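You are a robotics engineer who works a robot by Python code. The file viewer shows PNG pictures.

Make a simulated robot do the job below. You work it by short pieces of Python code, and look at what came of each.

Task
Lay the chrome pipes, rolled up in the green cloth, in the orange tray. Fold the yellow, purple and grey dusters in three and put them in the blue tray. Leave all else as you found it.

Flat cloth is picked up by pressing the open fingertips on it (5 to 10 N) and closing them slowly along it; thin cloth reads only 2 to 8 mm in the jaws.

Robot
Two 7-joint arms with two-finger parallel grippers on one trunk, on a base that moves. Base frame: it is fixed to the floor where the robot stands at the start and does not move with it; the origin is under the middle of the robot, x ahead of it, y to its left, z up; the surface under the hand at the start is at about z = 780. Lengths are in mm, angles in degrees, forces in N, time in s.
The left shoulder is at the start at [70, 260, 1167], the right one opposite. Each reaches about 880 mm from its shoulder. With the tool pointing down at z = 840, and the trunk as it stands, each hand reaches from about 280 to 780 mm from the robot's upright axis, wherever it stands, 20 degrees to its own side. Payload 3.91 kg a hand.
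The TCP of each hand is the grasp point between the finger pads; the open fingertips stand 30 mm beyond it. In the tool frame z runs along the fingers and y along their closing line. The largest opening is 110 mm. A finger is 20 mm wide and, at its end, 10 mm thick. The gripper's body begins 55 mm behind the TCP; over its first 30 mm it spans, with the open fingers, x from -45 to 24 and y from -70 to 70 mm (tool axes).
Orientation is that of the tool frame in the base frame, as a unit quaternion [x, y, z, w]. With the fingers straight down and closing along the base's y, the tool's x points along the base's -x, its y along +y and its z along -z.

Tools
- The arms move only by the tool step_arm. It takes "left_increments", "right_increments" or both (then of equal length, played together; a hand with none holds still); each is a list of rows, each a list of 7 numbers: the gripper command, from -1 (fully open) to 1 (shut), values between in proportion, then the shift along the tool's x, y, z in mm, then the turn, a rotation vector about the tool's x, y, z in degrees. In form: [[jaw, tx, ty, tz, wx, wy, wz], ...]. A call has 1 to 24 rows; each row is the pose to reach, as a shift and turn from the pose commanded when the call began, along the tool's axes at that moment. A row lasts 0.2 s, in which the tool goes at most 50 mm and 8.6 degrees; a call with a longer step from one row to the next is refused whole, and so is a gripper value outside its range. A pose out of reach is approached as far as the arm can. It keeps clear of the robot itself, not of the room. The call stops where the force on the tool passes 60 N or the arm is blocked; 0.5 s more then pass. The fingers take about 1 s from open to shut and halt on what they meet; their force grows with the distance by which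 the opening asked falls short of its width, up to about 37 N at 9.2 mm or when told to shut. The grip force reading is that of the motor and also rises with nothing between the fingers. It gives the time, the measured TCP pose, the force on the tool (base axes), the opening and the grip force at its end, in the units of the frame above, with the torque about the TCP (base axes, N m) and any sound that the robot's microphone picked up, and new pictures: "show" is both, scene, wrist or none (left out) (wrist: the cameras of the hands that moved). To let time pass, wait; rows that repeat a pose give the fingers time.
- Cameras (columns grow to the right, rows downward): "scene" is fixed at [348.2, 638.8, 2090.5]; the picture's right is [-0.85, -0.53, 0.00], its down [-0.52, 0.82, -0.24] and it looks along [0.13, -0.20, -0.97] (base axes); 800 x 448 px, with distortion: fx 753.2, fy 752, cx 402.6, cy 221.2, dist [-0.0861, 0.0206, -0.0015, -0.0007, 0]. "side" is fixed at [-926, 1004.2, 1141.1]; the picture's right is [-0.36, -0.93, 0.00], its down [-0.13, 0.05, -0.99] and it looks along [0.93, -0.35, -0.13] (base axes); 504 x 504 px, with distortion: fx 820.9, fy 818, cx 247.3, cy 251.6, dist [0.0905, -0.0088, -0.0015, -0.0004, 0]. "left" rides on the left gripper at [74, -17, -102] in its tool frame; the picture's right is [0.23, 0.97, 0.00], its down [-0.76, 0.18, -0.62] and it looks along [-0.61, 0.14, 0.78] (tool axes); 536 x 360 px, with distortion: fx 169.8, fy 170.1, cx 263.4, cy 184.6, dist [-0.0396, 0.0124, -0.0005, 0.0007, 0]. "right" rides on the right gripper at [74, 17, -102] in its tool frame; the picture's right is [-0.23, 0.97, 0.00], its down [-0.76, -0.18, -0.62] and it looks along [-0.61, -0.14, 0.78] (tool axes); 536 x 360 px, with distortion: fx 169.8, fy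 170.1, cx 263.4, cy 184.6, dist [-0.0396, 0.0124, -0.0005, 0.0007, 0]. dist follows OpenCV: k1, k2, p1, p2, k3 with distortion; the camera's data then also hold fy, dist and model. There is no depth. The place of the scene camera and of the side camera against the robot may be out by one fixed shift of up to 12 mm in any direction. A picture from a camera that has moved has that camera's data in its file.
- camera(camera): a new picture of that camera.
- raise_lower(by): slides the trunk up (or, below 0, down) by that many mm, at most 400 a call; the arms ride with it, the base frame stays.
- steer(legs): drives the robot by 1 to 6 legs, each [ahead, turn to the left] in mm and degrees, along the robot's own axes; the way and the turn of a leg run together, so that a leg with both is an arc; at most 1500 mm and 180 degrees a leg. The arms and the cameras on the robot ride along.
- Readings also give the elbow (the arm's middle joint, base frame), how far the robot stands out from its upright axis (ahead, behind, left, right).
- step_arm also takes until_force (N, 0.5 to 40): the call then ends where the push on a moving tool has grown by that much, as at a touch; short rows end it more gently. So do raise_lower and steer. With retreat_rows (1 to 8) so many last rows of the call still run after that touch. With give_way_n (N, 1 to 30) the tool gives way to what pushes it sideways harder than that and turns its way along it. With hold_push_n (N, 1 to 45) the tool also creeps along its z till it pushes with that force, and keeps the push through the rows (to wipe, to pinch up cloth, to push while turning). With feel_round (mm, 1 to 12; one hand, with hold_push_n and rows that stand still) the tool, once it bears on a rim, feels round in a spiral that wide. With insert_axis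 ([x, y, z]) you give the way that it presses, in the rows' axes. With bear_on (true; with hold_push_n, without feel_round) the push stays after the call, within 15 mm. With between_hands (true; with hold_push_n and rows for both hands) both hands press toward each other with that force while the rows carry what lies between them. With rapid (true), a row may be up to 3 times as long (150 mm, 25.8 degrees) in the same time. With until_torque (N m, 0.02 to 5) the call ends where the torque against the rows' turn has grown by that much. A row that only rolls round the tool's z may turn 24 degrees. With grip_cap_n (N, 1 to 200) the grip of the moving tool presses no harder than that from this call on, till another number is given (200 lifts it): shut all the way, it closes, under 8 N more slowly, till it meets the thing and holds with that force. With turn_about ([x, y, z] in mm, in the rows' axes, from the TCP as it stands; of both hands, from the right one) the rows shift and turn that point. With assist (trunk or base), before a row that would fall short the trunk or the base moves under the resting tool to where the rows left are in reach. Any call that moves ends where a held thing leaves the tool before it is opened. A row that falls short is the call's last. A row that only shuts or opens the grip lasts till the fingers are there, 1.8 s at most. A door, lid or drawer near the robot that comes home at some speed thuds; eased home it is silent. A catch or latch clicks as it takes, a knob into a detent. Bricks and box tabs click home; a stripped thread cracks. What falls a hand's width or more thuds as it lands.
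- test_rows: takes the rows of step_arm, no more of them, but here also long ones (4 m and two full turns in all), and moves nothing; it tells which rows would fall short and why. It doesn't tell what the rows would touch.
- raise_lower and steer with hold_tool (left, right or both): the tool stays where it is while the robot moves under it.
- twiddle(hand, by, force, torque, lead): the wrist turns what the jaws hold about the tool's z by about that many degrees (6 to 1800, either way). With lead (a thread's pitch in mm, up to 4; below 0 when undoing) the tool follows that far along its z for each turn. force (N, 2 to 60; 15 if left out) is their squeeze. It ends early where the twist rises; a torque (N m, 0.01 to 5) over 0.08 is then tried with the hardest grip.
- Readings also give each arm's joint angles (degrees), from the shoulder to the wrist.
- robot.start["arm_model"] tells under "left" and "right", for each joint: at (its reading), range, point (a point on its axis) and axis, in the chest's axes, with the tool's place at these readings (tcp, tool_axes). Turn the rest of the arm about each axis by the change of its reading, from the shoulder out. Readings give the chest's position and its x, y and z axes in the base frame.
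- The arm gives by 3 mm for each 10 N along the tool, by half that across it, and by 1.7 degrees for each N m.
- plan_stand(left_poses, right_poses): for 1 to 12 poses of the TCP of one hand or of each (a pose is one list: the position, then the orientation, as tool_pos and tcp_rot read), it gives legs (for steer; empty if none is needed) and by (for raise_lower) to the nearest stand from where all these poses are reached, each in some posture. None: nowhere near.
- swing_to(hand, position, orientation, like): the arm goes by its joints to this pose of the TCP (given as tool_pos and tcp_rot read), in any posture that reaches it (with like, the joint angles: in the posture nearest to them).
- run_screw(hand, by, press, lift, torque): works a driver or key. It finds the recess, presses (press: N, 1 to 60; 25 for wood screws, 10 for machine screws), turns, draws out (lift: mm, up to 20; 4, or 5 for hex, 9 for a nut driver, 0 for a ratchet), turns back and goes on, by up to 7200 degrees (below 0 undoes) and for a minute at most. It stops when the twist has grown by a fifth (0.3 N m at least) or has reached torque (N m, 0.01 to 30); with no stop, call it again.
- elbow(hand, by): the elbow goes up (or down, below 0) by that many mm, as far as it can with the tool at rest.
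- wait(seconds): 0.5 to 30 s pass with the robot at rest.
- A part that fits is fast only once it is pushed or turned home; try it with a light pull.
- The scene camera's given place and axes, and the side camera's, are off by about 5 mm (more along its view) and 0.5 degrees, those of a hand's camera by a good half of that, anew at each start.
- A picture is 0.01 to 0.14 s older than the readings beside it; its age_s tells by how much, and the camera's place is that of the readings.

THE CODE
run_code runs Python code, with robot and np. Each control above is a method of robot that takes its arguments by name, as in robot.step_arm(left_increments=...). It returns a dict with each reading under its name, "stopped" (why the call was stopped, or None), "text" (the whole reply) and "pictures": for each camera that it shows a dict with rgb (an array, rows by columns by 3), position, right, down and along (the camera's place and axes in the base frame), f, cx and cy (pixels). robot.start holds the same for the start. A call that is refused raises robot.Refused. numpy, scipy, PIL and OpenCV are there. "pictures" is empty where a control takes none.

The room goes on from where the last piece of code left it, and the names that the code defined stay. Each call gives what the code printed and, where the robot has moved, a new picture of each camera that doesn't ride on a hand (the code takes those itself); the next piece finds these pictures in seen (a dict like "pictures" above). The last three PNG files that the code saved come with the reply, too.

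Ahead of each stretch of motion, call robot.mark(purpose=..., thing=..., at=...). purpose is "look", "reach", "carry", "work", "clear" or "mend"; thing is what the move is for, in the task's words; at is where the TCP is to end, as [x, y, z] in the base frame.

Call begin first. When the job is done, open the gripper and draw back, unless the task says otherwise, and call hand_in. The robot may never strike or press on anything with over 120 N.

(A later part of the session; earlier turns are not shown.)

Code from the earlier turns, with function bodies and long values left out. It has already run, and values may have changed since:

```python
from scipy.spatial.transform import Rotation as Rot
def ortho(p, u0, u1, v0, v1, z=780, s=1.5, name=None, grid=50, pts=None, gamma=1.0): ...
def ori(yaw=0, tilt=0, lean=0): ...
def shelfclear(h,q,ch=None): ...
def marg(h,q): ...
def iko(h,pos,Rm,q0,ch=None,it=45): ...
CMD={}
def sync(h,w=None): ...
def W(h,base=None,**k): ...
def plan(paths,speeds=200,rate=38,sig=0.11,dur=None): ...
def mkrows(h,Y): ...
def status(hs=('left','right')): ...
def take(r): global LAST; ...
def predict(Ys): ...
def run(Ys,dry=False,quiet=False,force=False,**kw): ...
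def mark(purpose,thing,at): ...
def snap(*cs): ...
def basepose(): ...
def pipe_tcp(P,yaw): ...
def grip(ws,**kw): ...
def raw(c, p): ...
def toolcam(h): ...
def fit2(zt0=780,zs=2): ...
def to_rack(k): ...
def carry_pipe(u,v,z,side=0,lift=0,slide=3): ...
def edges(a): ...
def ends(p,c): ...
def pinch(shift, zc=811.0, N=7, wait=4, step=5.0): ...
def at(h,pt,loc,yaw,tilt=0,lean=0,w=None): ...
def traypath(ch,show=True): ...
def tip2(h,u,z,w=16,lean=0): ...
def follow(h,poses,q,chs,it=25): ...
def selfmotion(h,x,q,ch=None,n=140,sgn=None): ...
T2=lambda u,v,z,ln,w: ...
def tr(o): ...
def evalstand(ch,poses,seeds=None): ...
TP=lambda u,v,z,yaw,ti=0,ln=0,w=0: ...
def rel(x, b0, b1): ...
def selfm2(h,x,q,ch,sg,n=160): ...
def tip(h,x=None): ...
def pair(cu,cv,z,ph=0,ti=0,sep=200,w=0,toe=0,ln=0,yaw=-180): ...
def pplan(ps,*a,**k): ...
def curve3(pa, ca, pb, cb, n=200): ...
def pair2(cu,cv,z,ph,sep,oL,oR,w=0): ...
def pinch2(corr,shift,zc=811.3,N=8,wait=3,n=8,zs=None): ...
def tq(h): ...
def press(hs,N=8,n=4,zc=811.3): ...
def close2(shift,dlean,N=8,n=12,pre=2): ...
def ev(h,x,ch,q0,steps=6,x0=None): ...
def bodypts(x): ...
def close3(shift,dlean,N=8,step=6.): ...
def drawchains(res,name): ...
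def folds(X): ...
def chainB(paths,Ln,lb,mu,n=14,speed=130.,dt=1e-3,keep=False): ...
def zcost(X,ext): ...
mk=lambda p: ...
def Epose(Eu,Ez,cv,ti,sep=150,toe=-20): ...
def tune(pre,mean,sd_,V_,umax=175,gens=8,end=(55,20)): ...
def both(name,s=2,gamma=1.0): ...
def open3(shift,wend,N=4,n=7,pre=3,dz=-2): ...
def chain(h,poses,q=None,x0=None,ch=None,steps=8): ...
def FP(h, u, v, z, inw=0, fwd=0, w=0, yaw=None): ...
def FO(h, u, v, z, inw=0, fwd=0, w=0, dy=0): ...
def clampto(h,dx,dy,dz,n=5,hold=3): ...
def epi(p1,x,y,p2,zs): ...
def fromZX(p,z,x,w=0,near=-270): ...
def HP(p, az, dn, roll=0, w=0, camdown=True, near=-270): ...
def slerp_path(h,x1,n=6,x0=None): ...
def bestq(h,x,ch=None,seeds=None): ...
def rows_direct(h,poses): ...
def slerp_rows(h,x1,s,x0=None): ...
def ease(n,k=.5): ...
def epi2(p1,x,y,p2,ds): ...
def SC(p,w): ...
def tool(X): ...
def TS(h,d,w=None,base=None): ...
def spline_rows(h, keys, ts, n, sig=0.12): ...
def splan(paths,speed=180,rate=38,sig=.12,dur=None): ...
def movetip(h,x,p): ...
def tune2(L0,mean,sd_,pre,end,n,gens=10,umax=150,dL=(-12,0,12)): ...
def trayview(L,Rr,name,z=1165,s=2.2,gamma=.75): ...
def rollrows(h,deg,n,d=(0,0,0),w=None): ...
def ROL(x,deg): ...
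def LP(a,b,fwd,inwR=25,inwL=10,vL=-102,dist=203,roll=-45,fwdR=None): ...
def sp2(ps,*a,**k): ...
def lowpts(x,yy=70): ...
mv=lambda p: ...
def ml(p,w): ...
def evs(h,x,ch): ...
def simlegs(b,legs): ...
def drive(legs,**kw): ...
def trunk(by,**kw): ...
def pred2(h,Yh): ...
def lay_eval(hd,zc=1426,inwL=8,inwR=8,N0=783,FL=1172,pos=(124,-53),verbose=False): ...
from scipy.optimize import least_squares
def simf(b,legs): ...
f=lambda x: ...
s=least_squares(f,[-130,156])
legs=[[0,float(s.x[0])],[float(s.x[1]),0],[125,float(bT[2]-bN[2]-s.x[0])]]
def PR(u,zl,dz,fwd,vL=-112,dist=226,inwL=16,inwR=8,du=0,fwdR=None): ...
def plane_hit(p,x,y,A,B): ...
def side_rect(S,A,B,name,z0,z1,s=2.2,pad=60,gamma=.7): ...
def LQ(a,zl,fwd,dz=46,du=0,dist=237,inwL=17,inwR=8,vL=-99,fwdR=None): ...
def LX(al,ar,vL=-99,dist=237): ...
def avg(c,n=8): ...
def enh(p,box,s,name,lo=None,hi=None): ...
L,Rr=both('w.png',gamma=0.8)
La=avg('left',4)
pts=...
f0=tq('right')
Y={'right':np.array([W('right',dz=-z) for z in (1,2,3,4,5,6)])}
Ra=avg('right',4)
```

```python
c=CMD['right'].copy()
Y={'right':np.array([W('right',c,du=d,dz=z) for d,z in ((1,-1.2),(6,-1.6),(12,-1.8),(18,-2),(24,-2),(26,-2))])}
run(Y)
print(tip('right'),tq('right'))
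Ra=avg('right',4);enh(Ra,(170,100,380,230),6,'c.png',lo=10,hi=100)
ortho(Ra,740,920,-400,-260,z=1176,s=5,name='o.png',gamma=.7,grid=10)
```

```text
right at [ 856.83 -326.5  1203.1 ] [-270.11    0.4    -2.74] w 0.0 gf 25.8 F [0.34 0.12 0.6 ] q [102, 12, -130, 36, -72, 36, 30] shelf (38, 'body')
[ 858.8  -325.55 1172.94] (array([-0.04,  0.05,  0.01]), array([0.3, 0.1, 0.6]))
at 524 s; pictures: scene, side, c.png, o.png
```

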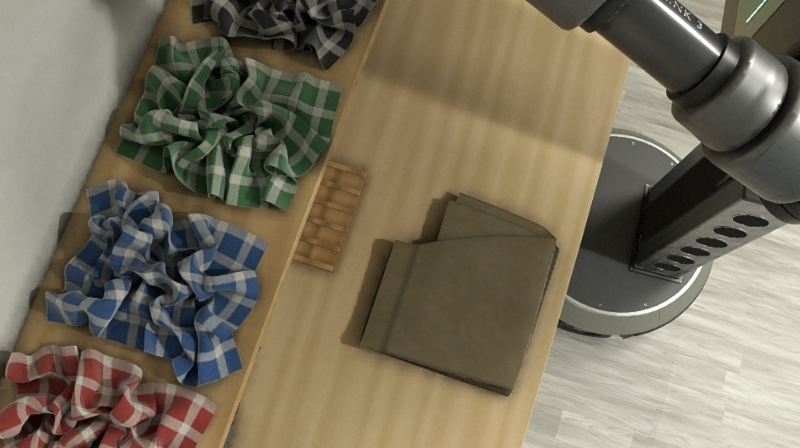

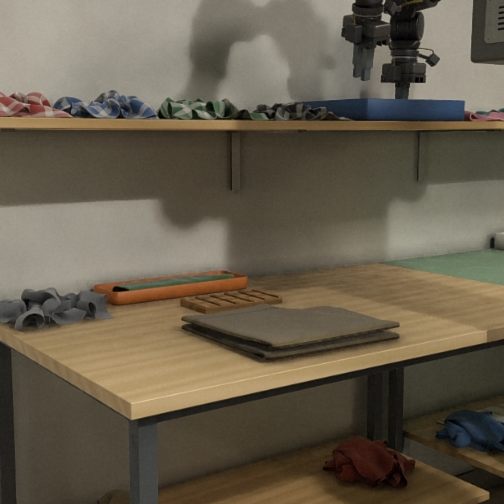

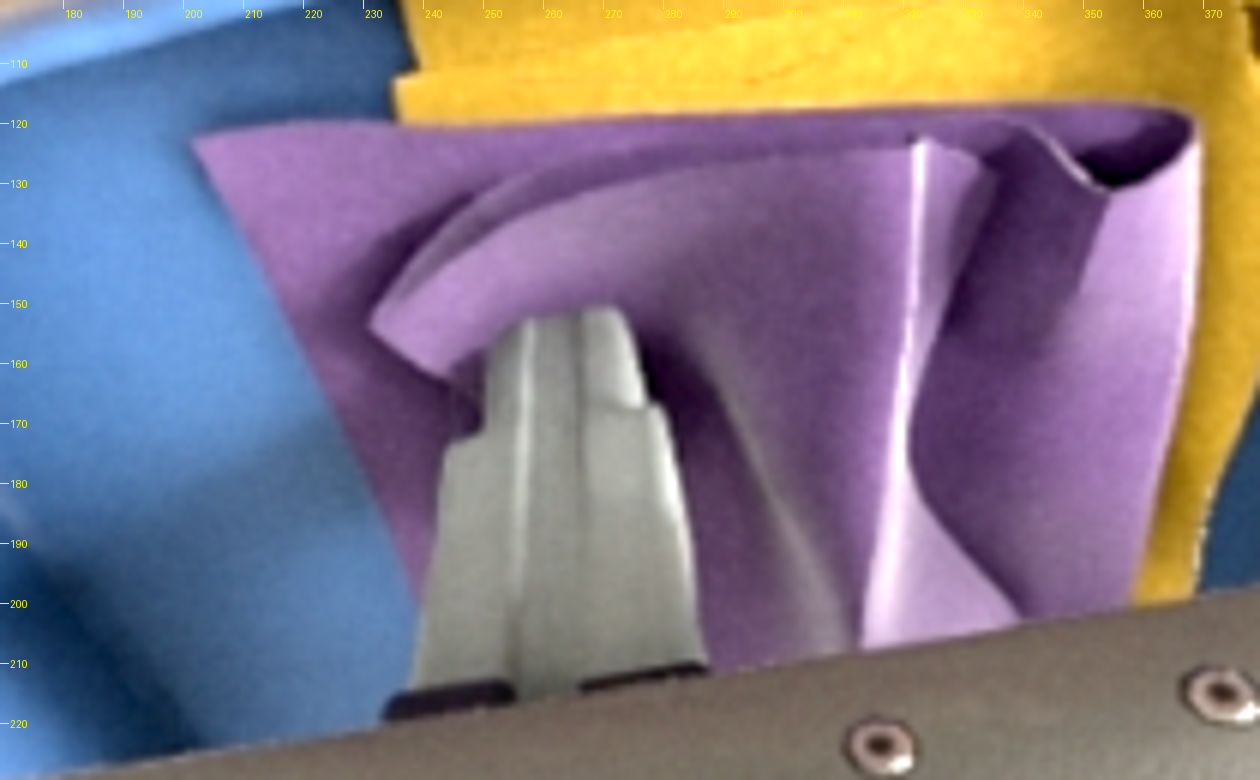

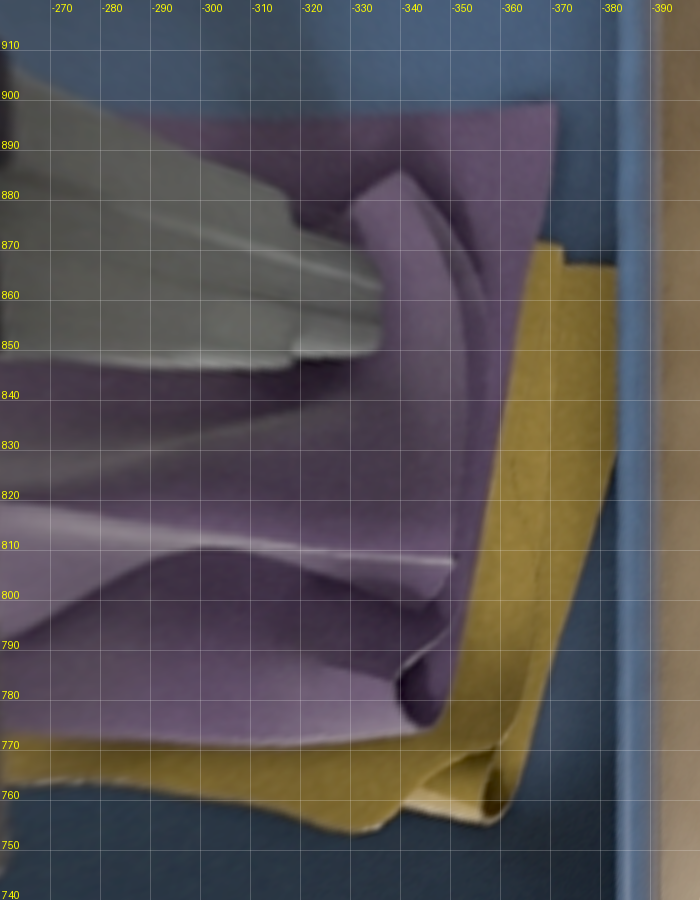

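```python
c=CMD['right'].copy()
Y={'right':np.array([W('right',c,du=d,dz=z) for d,z in ((4,-.4),(10,-1.0),(16,-1.8),(20,-2.4))])}
run(Y)
print(tip('right'),tq('right'))
Ra=avg('right',4);enh(Ra,(190,90,400,230),6,'c.png',lo=10,hi=100)
ortho(Ra,740,920,-400,-260,z=1176,s=5,name='o.png',gamma=.7,grid=10)
La=avg('left',4);enh(La,(170,0,330,165),5,'c2.png',lo=10,hi=100)
```

```text
right at [ 875.94 -324.23 1200.3 ] [-270.11    0.4    -2.74] w 0.0 gf 27.0 F [-0.1   0.02  0.8 ] q [100, 5, -148, 27, -63, 53, 34] shelf (35, 'body')
[ 878.8  -325.55 1170.54] (array([-0.02,  0.01,  0.02]), array([-0.1,  0. ,  0.8]))
at 526 s; pictures: scene, side, c.png, o.png, c2.png
```

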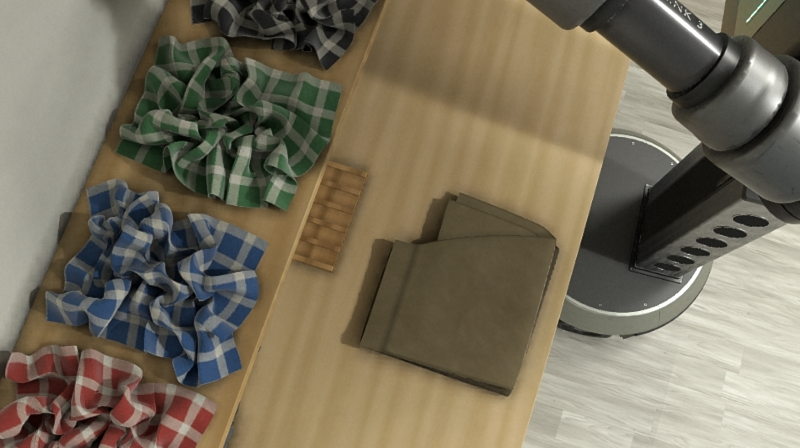

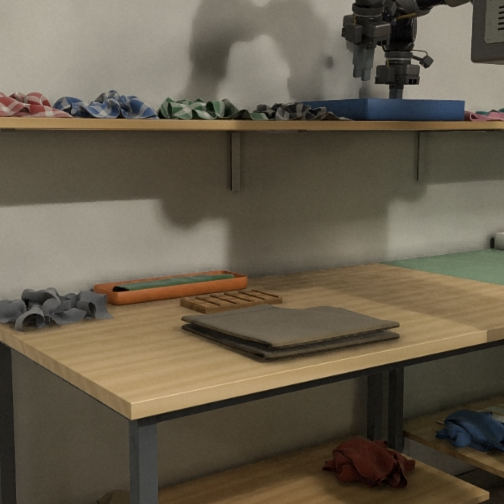

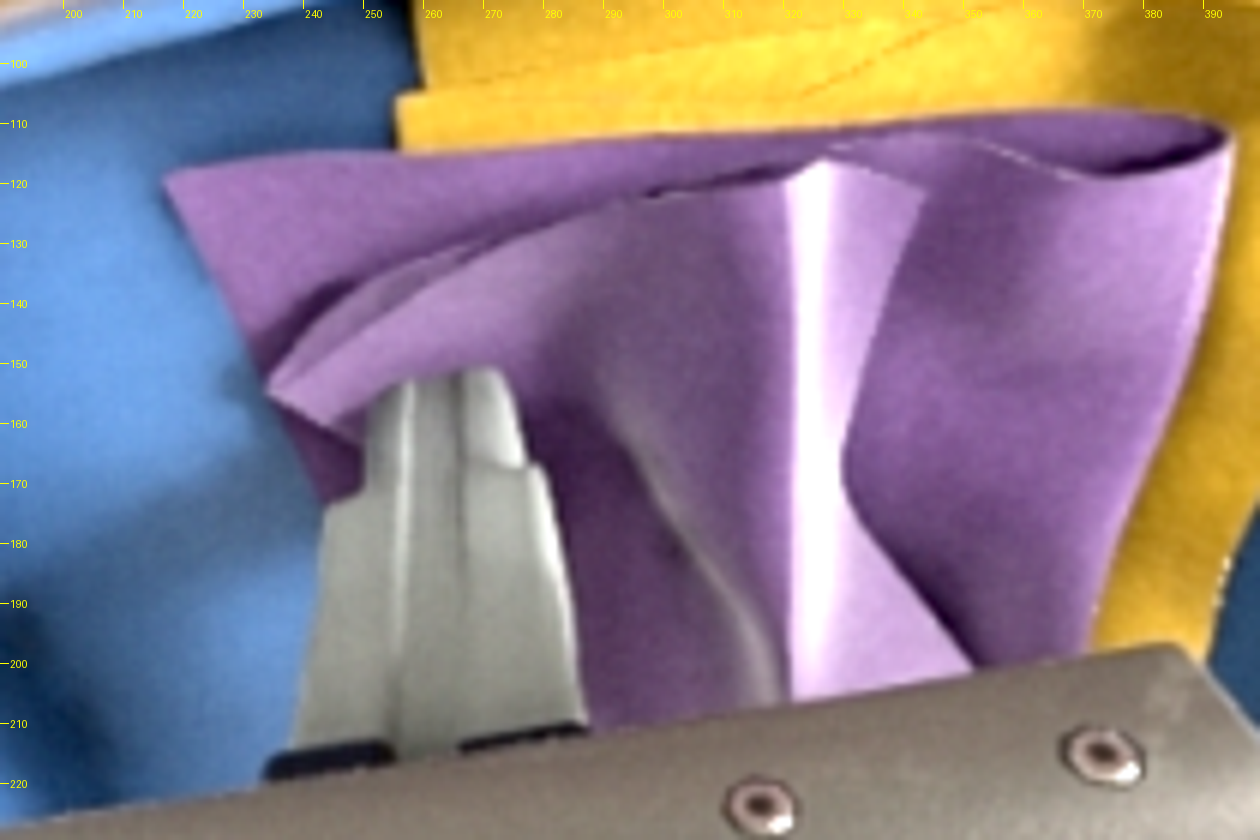

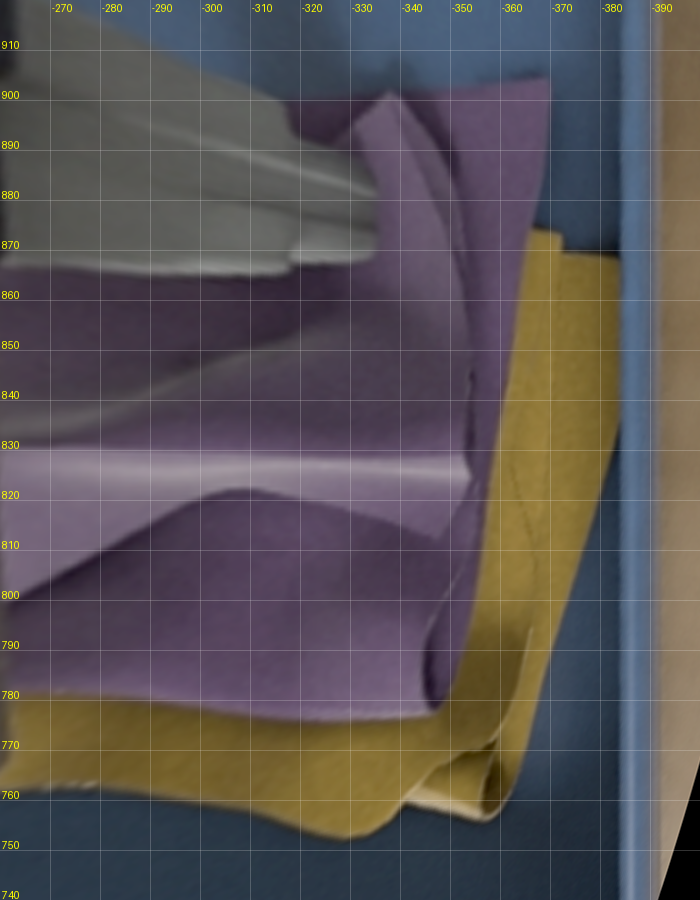

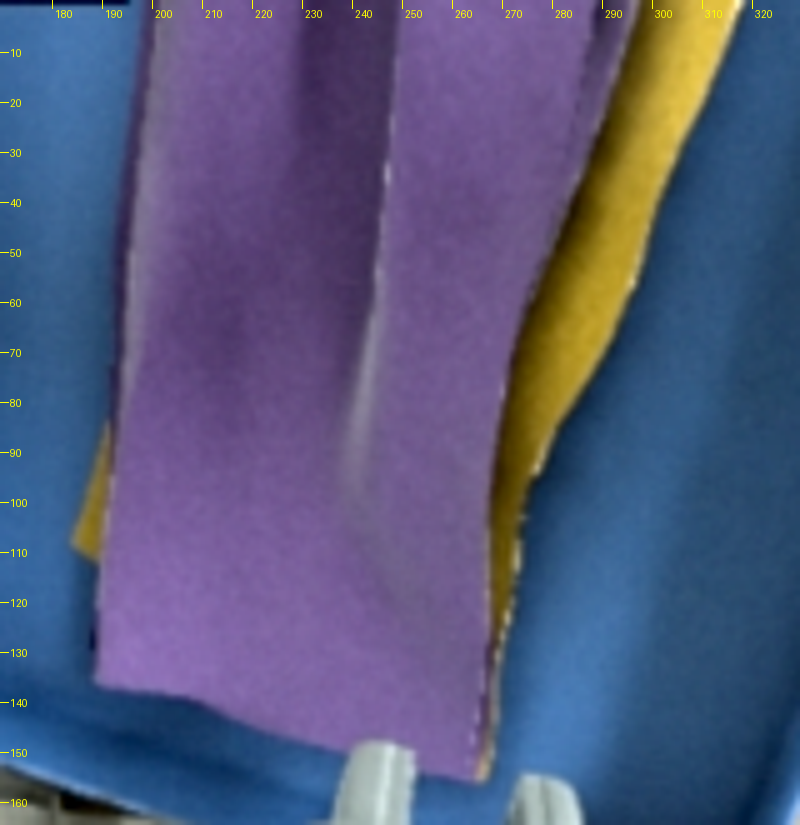

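```python
pts=[W('right',dz=14),FO('right',862,-322,1225,2,10),FO('right',770,-300,1300,8,22,w=20)]
Y=splan({'right':pts},speed=[50,120,170],sig=.1)
mark('clear','purple duster',pts[-1])
run(Y)
L,Rr=both('w.png',gamma=0.8)
trayview(L,Rr,'t.png',z=1176)
Ra=avg('right',4);enh(Ra,(190,50,330,220),6,'c.png',lo=10,hi=100)
```

```text
Traceback (most recent call last):
  File "code250", line 4, in <module>
    run(Y)
    ~~~^^^
  File "code11", line 65, in run
    if 'every row is in reach' not in t: raise RuntimeError(t)
                                         ^^^^^^^^^^^^^^^^^^^^^
RuntimeError: right hand would fall short: row 1 (row 1: joint 3 at its end (1 is at the shoulder); short by 4.0 mm and 0.0 degrees; another posture of the arm reaches the last pose; with assist the robot looks for a place from which the rows are in reach)
at 526 s; pictures: scene, side
```

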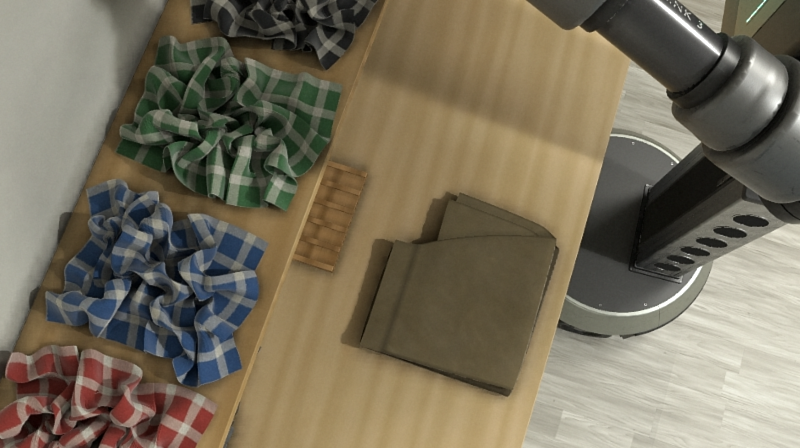

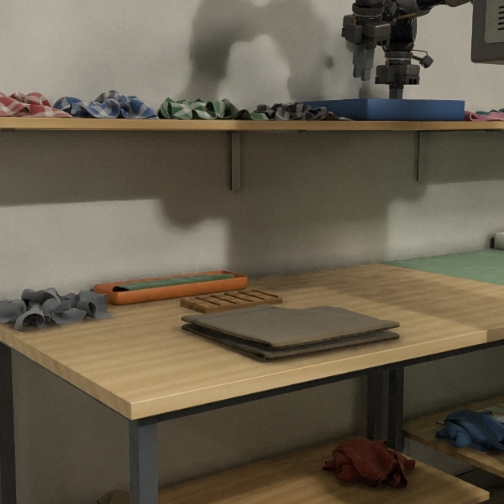

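```python
pts=[FO('right',877,-325,1186,1,10),FO('right',862,-322,1225,3,15),FO('right',770,-300,1300,8,22,w=20)]
Y=splan({'right':pts},speed=[50,120,170],sig=.1)
print(robot.test_rows(right_increments=mkrows('right',Y['right']))['text'])
mark('clear','purple duster',pts[-1])
run(Y)
L,Rr=both('w.png',gamma=0.8)
trayview(L,Rr,'t.png',z=1176)
Ra=avg('right',4);enh(Ra,(190,50,330,220),6,'c.png',lo=10,hi=100)
```

```text
every row is in reach
right at [ 758.7  -303.84 1327.  ] [-270.03    7.92  -22.2 ] w 19.0 gf 0.0 F [-0.1   0.44  0.4 ] q [117, 41, -105, 99, -72, 5, 61] shelf (142, 'body')
at 528 s; pictures: scene, side, w.png, t.png, c.png
```

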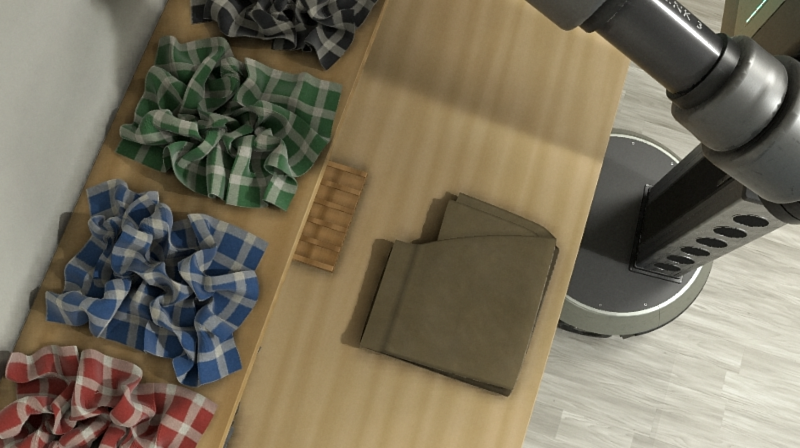

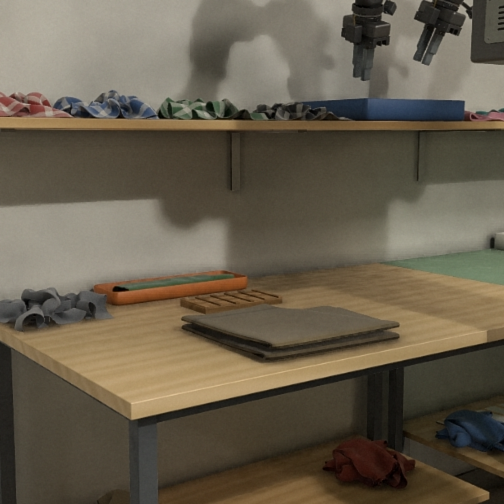

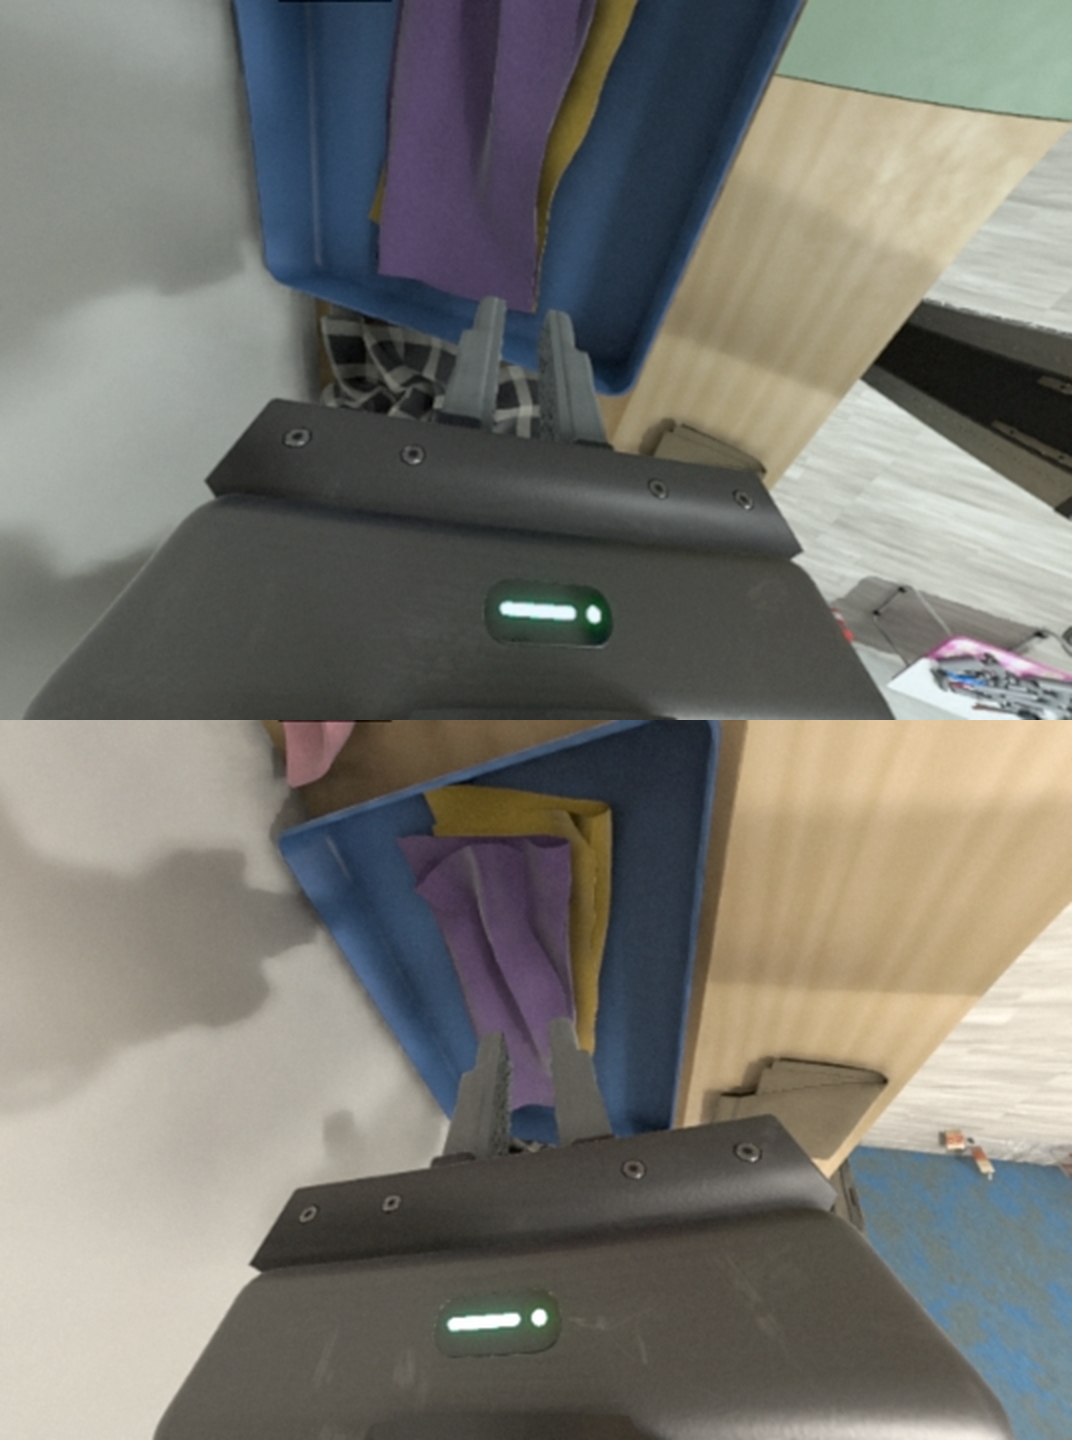

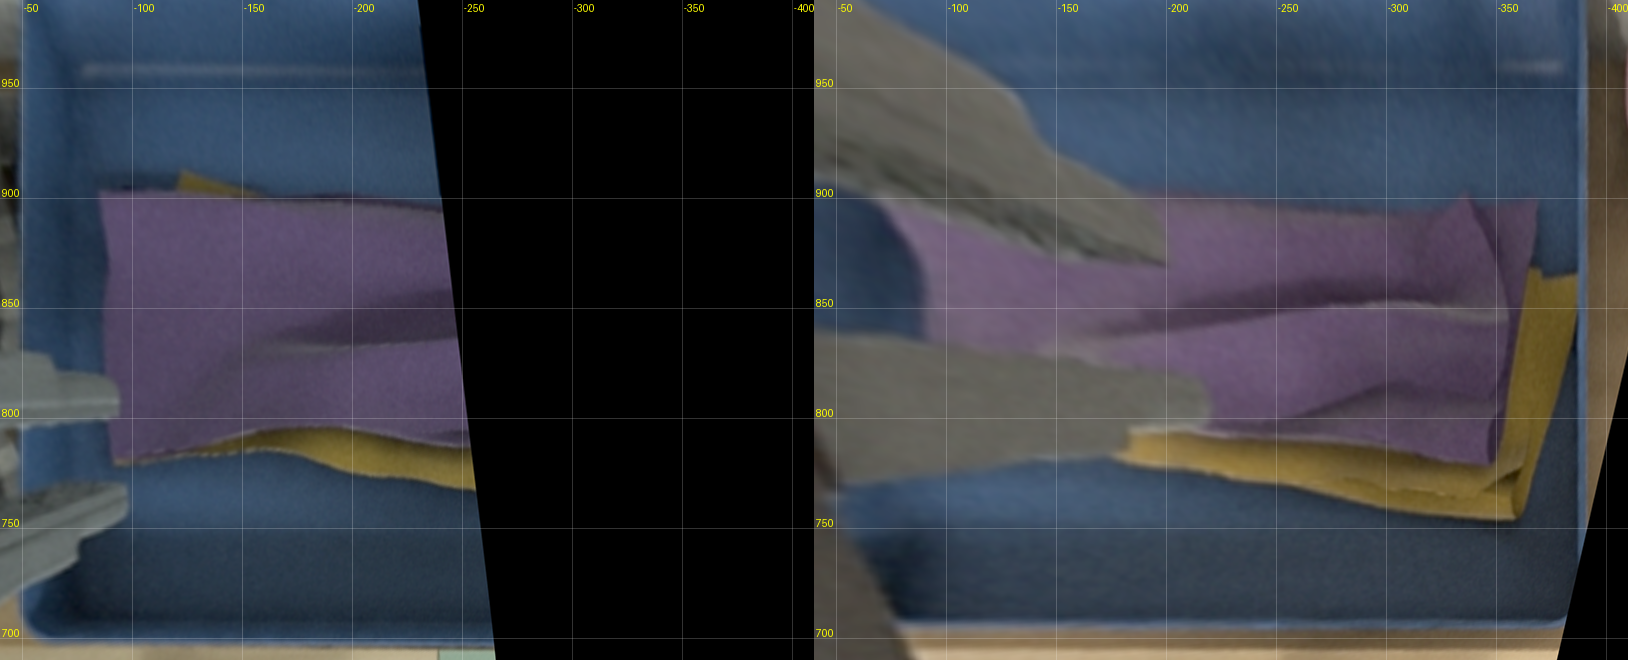

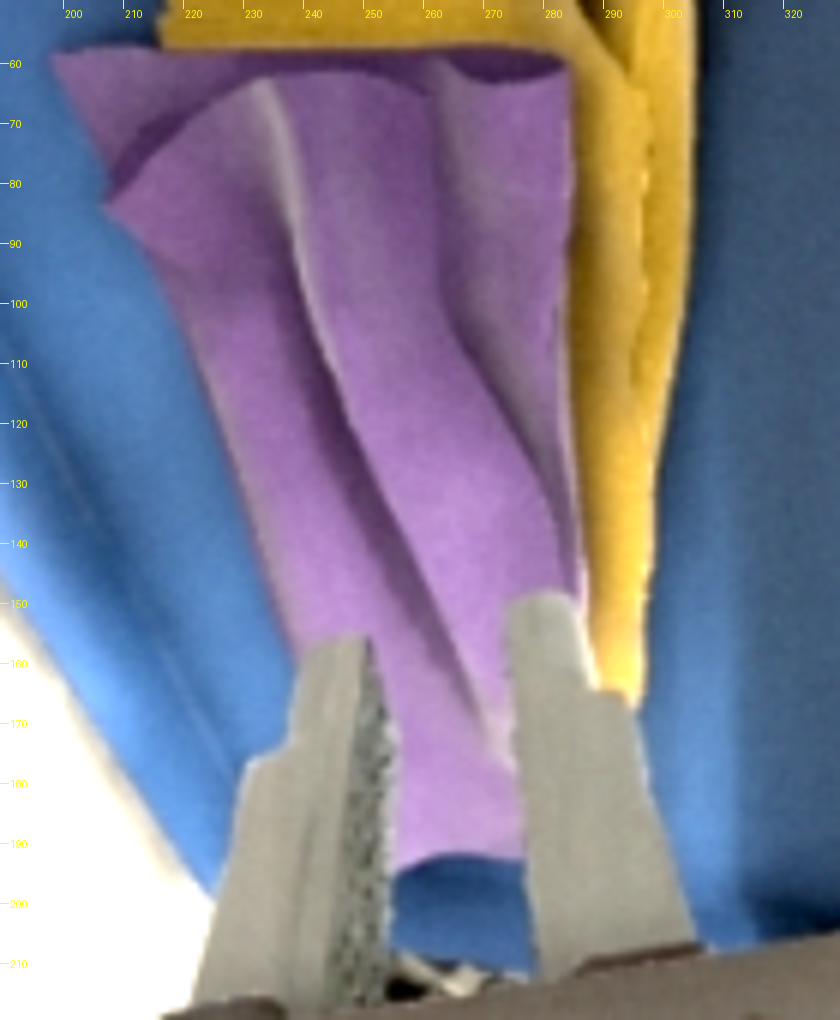

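```python
Sa=avg('side',10);enh(Sa,(0,270,125,340),11,'c.png',lo=10,hi=130)
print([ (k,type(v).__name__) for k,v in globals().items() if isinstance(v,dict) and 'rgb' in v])
```

```text
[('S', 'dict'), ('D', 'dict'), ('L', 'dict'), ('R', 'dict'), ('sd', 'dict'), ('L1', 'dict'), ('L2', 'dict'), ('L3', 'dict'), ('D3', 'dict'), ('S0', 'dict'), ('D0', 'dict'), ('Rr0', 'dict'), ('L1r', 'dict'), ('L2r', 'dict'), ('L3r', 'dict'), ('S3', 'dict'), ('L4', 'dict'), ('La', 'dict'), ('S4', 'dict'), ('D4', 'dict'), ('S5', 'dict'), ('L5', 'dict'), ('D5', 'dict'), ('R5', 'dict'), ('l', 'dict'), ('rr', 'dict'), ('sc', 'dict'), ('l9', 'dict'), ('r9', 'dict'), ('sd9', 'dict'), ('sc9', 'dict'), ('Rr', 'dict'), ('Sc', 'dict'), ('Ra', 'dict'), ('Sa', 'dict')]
at 528 s; pictures: c.png
```

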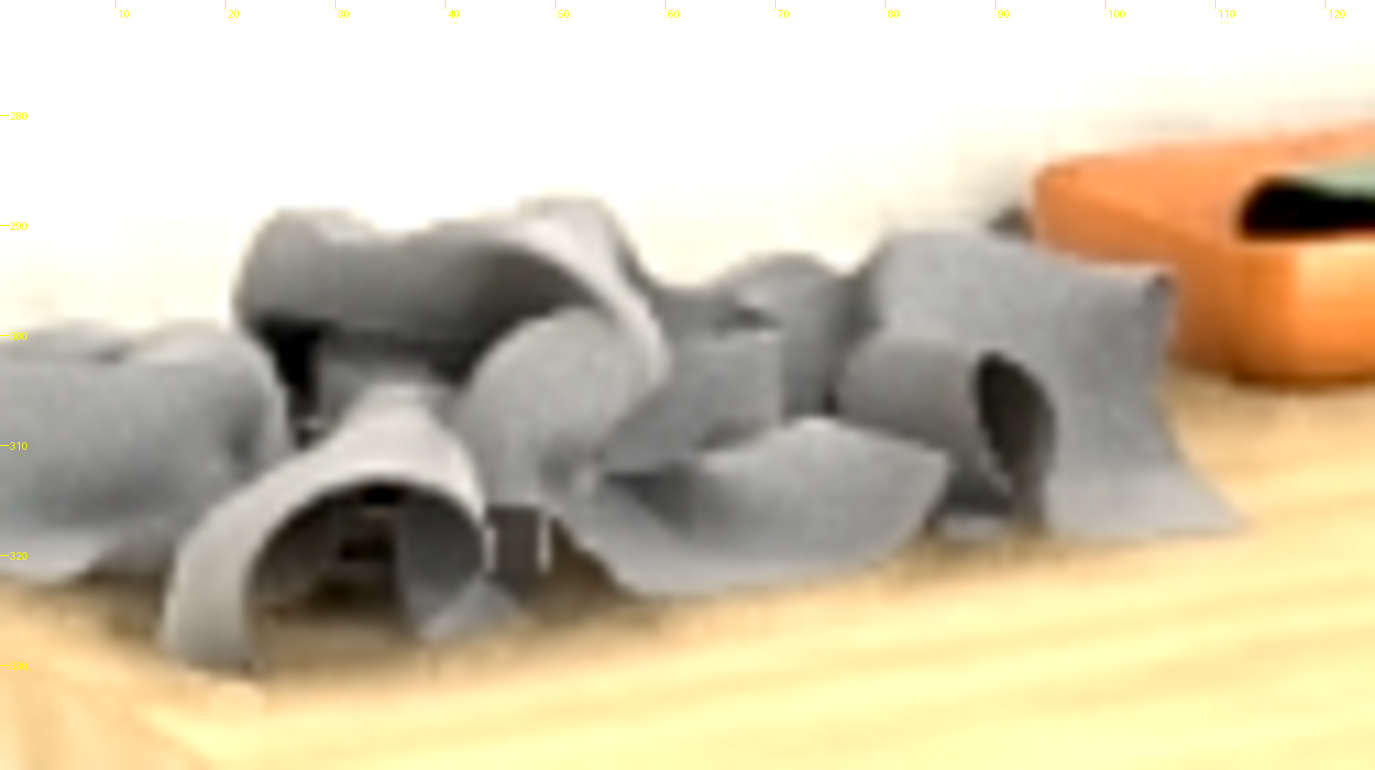

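```python
import itertools,time
def chs(u,v,hd,z):
    Rb=Rot.from_euler('z',hd,degrees=True).as_matrix();return (np.array([u,v,z],float)+Rb@np.array([0,-2.6,0]),Rb)
def ev1(h,x,ch,q0):
    q,e=iko(h,x[:3],ori(*x[3:6]),q0,ch,it=60);return (marg(h,q) if e<1 else -99),shelfclear(h,q,ch)[0],q
qL0=np.array([90,0,-118,70,-57,0,-46.]);qR0=np.array([88,-3,-124,50,-64,14,-9.])
t0=time.time();res=[]
for v,hd,z in itertools.product((330,400,470,540),(0,10,20,30),(1100,1150)):
    ch=chs(35,v,hd,z);row=[]
    for ti in (-25,-35,-45):
        m,c,q=ev1('left',TP(790,540,783,-180,ti,0,40),ch,qL0);row.append((m,c))
    m2,c2,q=ev1('left',TP(490,520,800,-180,-30,0,0),ch,qL0)
    m3,c3,q=ev1('right',TP(705,505,783,-178,-12,0,40),ch,qR0)
    print(v,hd,z,row,'pull',m2,'right',m3,c3)
print(time.time()-t0)
```

```text
330 0 1100 [(28, 37), (33, 68), (38, 108)] pull 3 right -99 101
330 0 1150 [(30, 36), (36, 68), (45, 119)] pull 8 right -99 107
330 10 1100 [(18, 46), (29, 73), (36, 119)] pull 13 right -14 90
330 10 1150 [(15, 48), (28, 76), (35, 129)] pull 17 right -23 90
330 20 1100 [(-99, 99), (5, 90), (19, 130)] pull 23 right 14 52
330 20 1150 [(-99, 93), (1, 103), (17, 134)] pull 24 right 13 47
330 30 1100 [(-99, 106), (-99, 129), (-21, 156)] pull 19 right 20 41
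330 30 1150 [(-99, 106), (-99, 130), (-99, 157)] pull 20 right 21 35
400 0 1100 [(27, 37), (30, 66), (35, 104)] pull 9 right -16 90
400 0 1150 [(28, 35), (33, 66), (42, 119)] pull 13 right -27 91
400 10 1100 [(7, 57), (20, 72), (28, 119)] pull 18 right 9 53
400 10 1150 [(4, 65), (20, 76), (27, 129)] pull 19 right 8 48
400 20 1100 [(-99, 98), (-6, 110), (10, 131)] pull 14 right 21 43
400 20 1150 [(-99, 97), (-34, 122), (8, 136)] pull 15 right 22 37
400 30 1100 [(-99, 111), (-99, 135), (-99, 160)] pull 9 right 21 29
400 30 1150 [(-99, 112), (-99, 136), (-99, 162)] pull 9 right 22 23
470 0 1100 [(20, 39), (27, 65), (31, 102)] pull 14 right 3 57
470 0 1150 [(19, 36), (27, 65), (33, 122)] pull 13 right 1 57
470 10 1100 [(-13, 86), (9, 73), (18, 122)] pull 10 right 22 44
470 10 1150 [(-33, 93), (8, 77), (17, 130)] pull 10 right 22 38
470 20 1100 [(-99, 105), (-99, 125), (0, 138)] pull 5 right 22 36
470 20 1150 [(-99, 105), (-99, 126), (-3, 158)] pull 5 right 23 30
470 30 1100 [(-99, 120), (-99, 144), (-99, 171)] pull -1 right 21 22
470 30 1150 [(-99, 123), (-99, 149), (-99, 176)] pull 0 right 22 15
540 0 1100 [(4, 56), (17, 65), (23, 111)] pull 7 right 17 46
540 0 1150 [(1, 64), (17, 71), (23, 124)] pull 6 right 16 40
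540 10 1100 [(-99, 97), (-11, 113), (7, 129)] pull 2 right 23 39
540 10 1150 [(-99, 96), (-37, 122), (6, 138)] pull 1 right 24 34
540 20 1100 [(-99, 116), (-99, 137), (-99, 161)] pull -4 right 22 31
540 20 1150 [(-99, 118), (-99, 140), (-99, 167)] pull -4 right 23 25
540 30 1100 [(-99, 135), (-99, 163), (-99, 187)] pull -10 right 20 20
540 30 1150 [(-99, 142), (-99, 167), (-99, 194)] pull -9 right 22 13
1.8916571140289307
at 528 s; pictures: none, as the robot has not moved
```

```python
bN=basepose();bG=np.array([35,385,14.])
G={'left':TP(565,535,1290,-180,-33,0,42),'right':TP(570,310,1290,-178,-18,0,42)}
C={h:rel(G[h],bG,bN) for h in G}
M={'left':FO('left',720,-60,1300,18,14,w=25,dy=22),'right':FO('right',740,-260,1305,0,14,w=25,dy=22)}
for h in C: chain(h,[M[h],C[h]])
Y=sp2([M,C],speed=[150,180])
run(Y,dry=True)
f=lambda x:simf(bN,[[-125,x[0]],[x[1],0]])[:2]-bG[:2]
s=least_squares(f,[-90,-350]);legs=[[-125,float(s.x[0])],[float(s.x[1]),0],[0,float(bG[2]-bN[2]-s.x[0])]]
print(np.round(legs,1));print(simlegs(bN,legs))
```

```text
left [ 720.  -60. 1300.] [-248.  -18.  -14.] m 15 24 q [123, 1, -113, 91, -54, 14, -69] elb [ 516.  208. 1623.] shelf (153, 'body')
   left [ 686.   -5. 1290.] [-191.  -33.    0.] m 26 27 q [128, 5, -116, 113, -57, -6, 4] elb [ 499.  229. 1649.] shelf (147, 'body')
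   right [ 740. -260. 1305.] [-248.    0.  -14.] m 22 22 q [129, 30, -123, 99, -62, 20, 50] elb [ 507. -459. 1627.] shelf (159, 'body')
   right [ 649. -227. 1290.] [-189.  -18.    0.] m 20 20 q [135, 23, -123, 124, -63, 10, 16] elb [ 493. -421. 1667.] shelf (166, 'body')
 predict left 13 rows; shelf (106, 'body') (105, 'body') margin 15 end q [ 128.    5. -116.  113.  -57.   -6.    4.]
 predict right 13 rows; shelf (144, 'body') (144, 'body') margin 20 end q [ 135.   23. -123.  124.  -63.   10.   16.]
Traceback (most recent call last):
  File "code254", line 7, in <module>
    run(Y,dry=True)
    ~~~^^^^^^^^^^^^
  File "code11", line 61, in run
    print(' ',robot.test_rows(**{h+'_increments':mkrows(h,Y[k]) for h,Y in Ys.items()})['text']);return
                                                 ~~~~~~^^^^^^^^
  File "code11", line 38, in mkrows
    c=(CMD[h][:3],ori(*CMD[h][3:6]));return [row(c,y[:3],ori(*y[3:6]),np.clip(1-2*y[6]/110,-1,1)) for y in Y]
                                             ~~~^^^^^^^^^^^^^^^^^^^^^^^^^^^^^^^^^^^^^^^^^^^^^^^^^
TypeError: 'list' object is not callable
at 528 s; pictures: none, as the robot has not moved
```

```python
def row(c,pos,Rm,jaw):
    p0,R0=c
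    return [float(jaw)]+[float(x) for x in R0.T@(np.array(pos,float)-p0)]+[float(x) for x in Rot.from_matrix(R0.T@Rm).as_rotvec(degrees=True)]
import types,dis
def gl(co):
    s={i.argval for i in dis.get_instructions(co) if i.opname=='LOAD_GLOBAL'}
    for k in co.co_consts:
        if isinstance(k,types.CodeType): s|=gl(k)
    return s
used={}
for n,fn in list(globals().items()):
    if isinstance(fn,types.FunctionType) and fn.__globals__ is globals():
        for g_ in gl(fn.__code__):
            if g_ in globals() and not callable(globals()[g_]) and not isinstance(globals()[g_],types.ModuleType): used.setdefault(g_,[]).append(n)
print({k:v[:4] for k,v in used.items()})
print(np.round(mkrows('left',Y['left'])[0:3],2))
run(Y,dry=True)
f=lambda x:simf(bN,[[-125,x[0]],[x[1],0]])[:2]-bG[:2]
s=least_squares(f,[-90,-350]);legs=[[-125,float(s.x[0])],[float(s.x[1]),0],[0,float(bG[2]-bN[2]-s.x[0])]]
print(np.round(legs,1));print(simlegs(bN,legs))
```

```text
{'cams': ['fit', 'fit2'], 'SH': ['cal', 'raw'], 'CC': ['cal', 'raw'], 'EZ': ['T2B', 'ortho'], 'EU': ['T2B', 'B2T', 'ortho', 'hitu'], 'EV': ['T2B', 'B2T', 'ortho', 'hitv'], '_M': ['fk', 'iko'], 'RT': ['chest', 'meas', 'toB', 'status'], 'LAST': ['chest', 'meas', 'status', 'predict'], 'AM': ['ik', 'ikn', 'sols', 'marg'], 'robot': ['test', 'run', 'mark', 'snap'], 'R0': ['toE'], 'CMD': ['sync', 'W', 'plan', 'mkrows'], 'PIC': ['take', 'snap'], 'TH': ['basepose'], 'TI': ['pipe_tcp', 'to_rack', 'carry_pipe'], 'st': ['toolcam'], 'P': ['toolcam'], 'TC': ['fit2'], 'known': ['fit2'], 'sym': ['fit2'], 'feats': ['fit2'], 'PV': ['to_rack'], 'VV': ['tip2'], 'YW': ['tip2'], 'SG': ['tip2'], 'bN': ['f', 'lay_eval'], 'bT': ['f'], 'rng': ['tune', 'tune2'], 'p': ['tool'], 'Rm': ['tool'], 'FL': ['LP', 'LQ', 'LX'], 'N0': ['LP', 'LQ', 'LX'], 'cr':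 ['mv'], 'cl': ['ml'], 'Rp': ['lay_eval'], 'Lp': ['lay_eval']}
[[  0.67  -3.83   3.29  -6.2    0.14   0.08  -2.06]
 [  0.63 -14.52  12.51 -23.55   0.54   0.31  -7.83]
 [  0.58 -27.52  23.74 -44.53   1.04   0.6  -14.92]]
 predict left 13 rows; shelf (106, 'body') (105, 'body') margin 15 end q [ 128.    5. -116.  113.  -57.   -6.    4.]
 predict right 13 rows; shelf (144, 'body') (144, 'body') margin 20 end q [ 135.   23. -123.  124.  -63.   10.   16.]
  every row is in reach
[[-125.   -90.4]
 [-364.7    0. ]
 [   0.   101.1]]
[[137.4 -54.3   3.3]
 [ 53.6  20.8 -87.1]
 [ 35.  385.  -87.1]
 [ 35.  385.   14. ]]
at 528 s; pictures: scene, side
```

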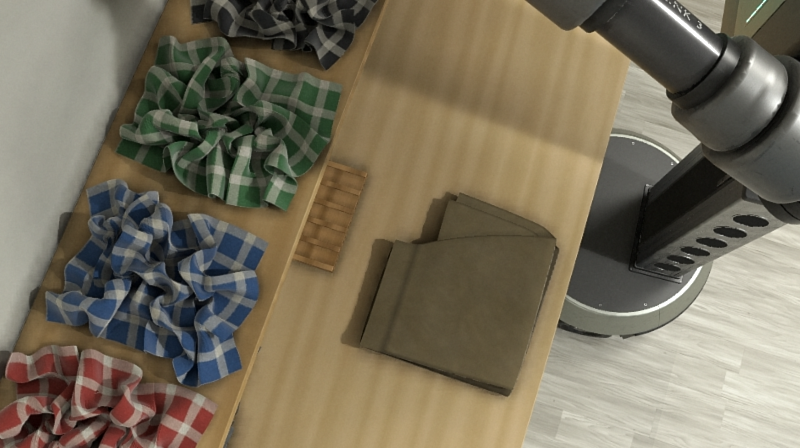

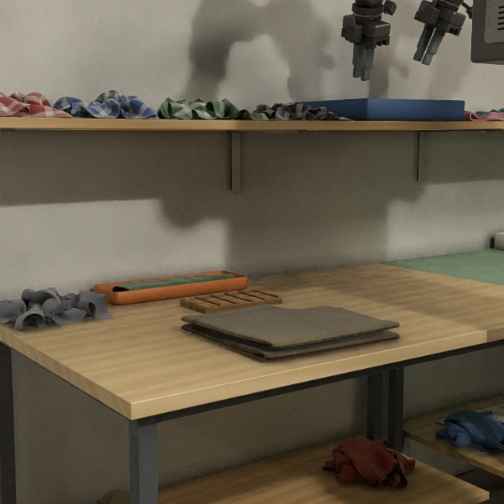

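```python
mark('clear','purple duster',C['left'])
run(Y)
L,Rr=both('w.png',gamma=0.8)
trayview(L,Rr,'t.png',z=1176)
```

```text
left at [ 670.71   -2.34 1315.  ] [-190.58  -33.13    0.04] w 41.6 gf 0.1 F [ 0.36 -0.19 -0.1 ] q [120, 7, -104, 112, -70, -9, 1] shelf (147, 'body')
right at [ 639.55 -225.9  1318.1 ] [-188.73  -17.95    0.24] w 42.1 gf 0.0 F [0.22 0.46 0.4 ] q [130, 26, -115, 123, -71, 9, 16] shelf (166, 'body')
at 531 s; pictures: scene, side, w.png, t.png
```

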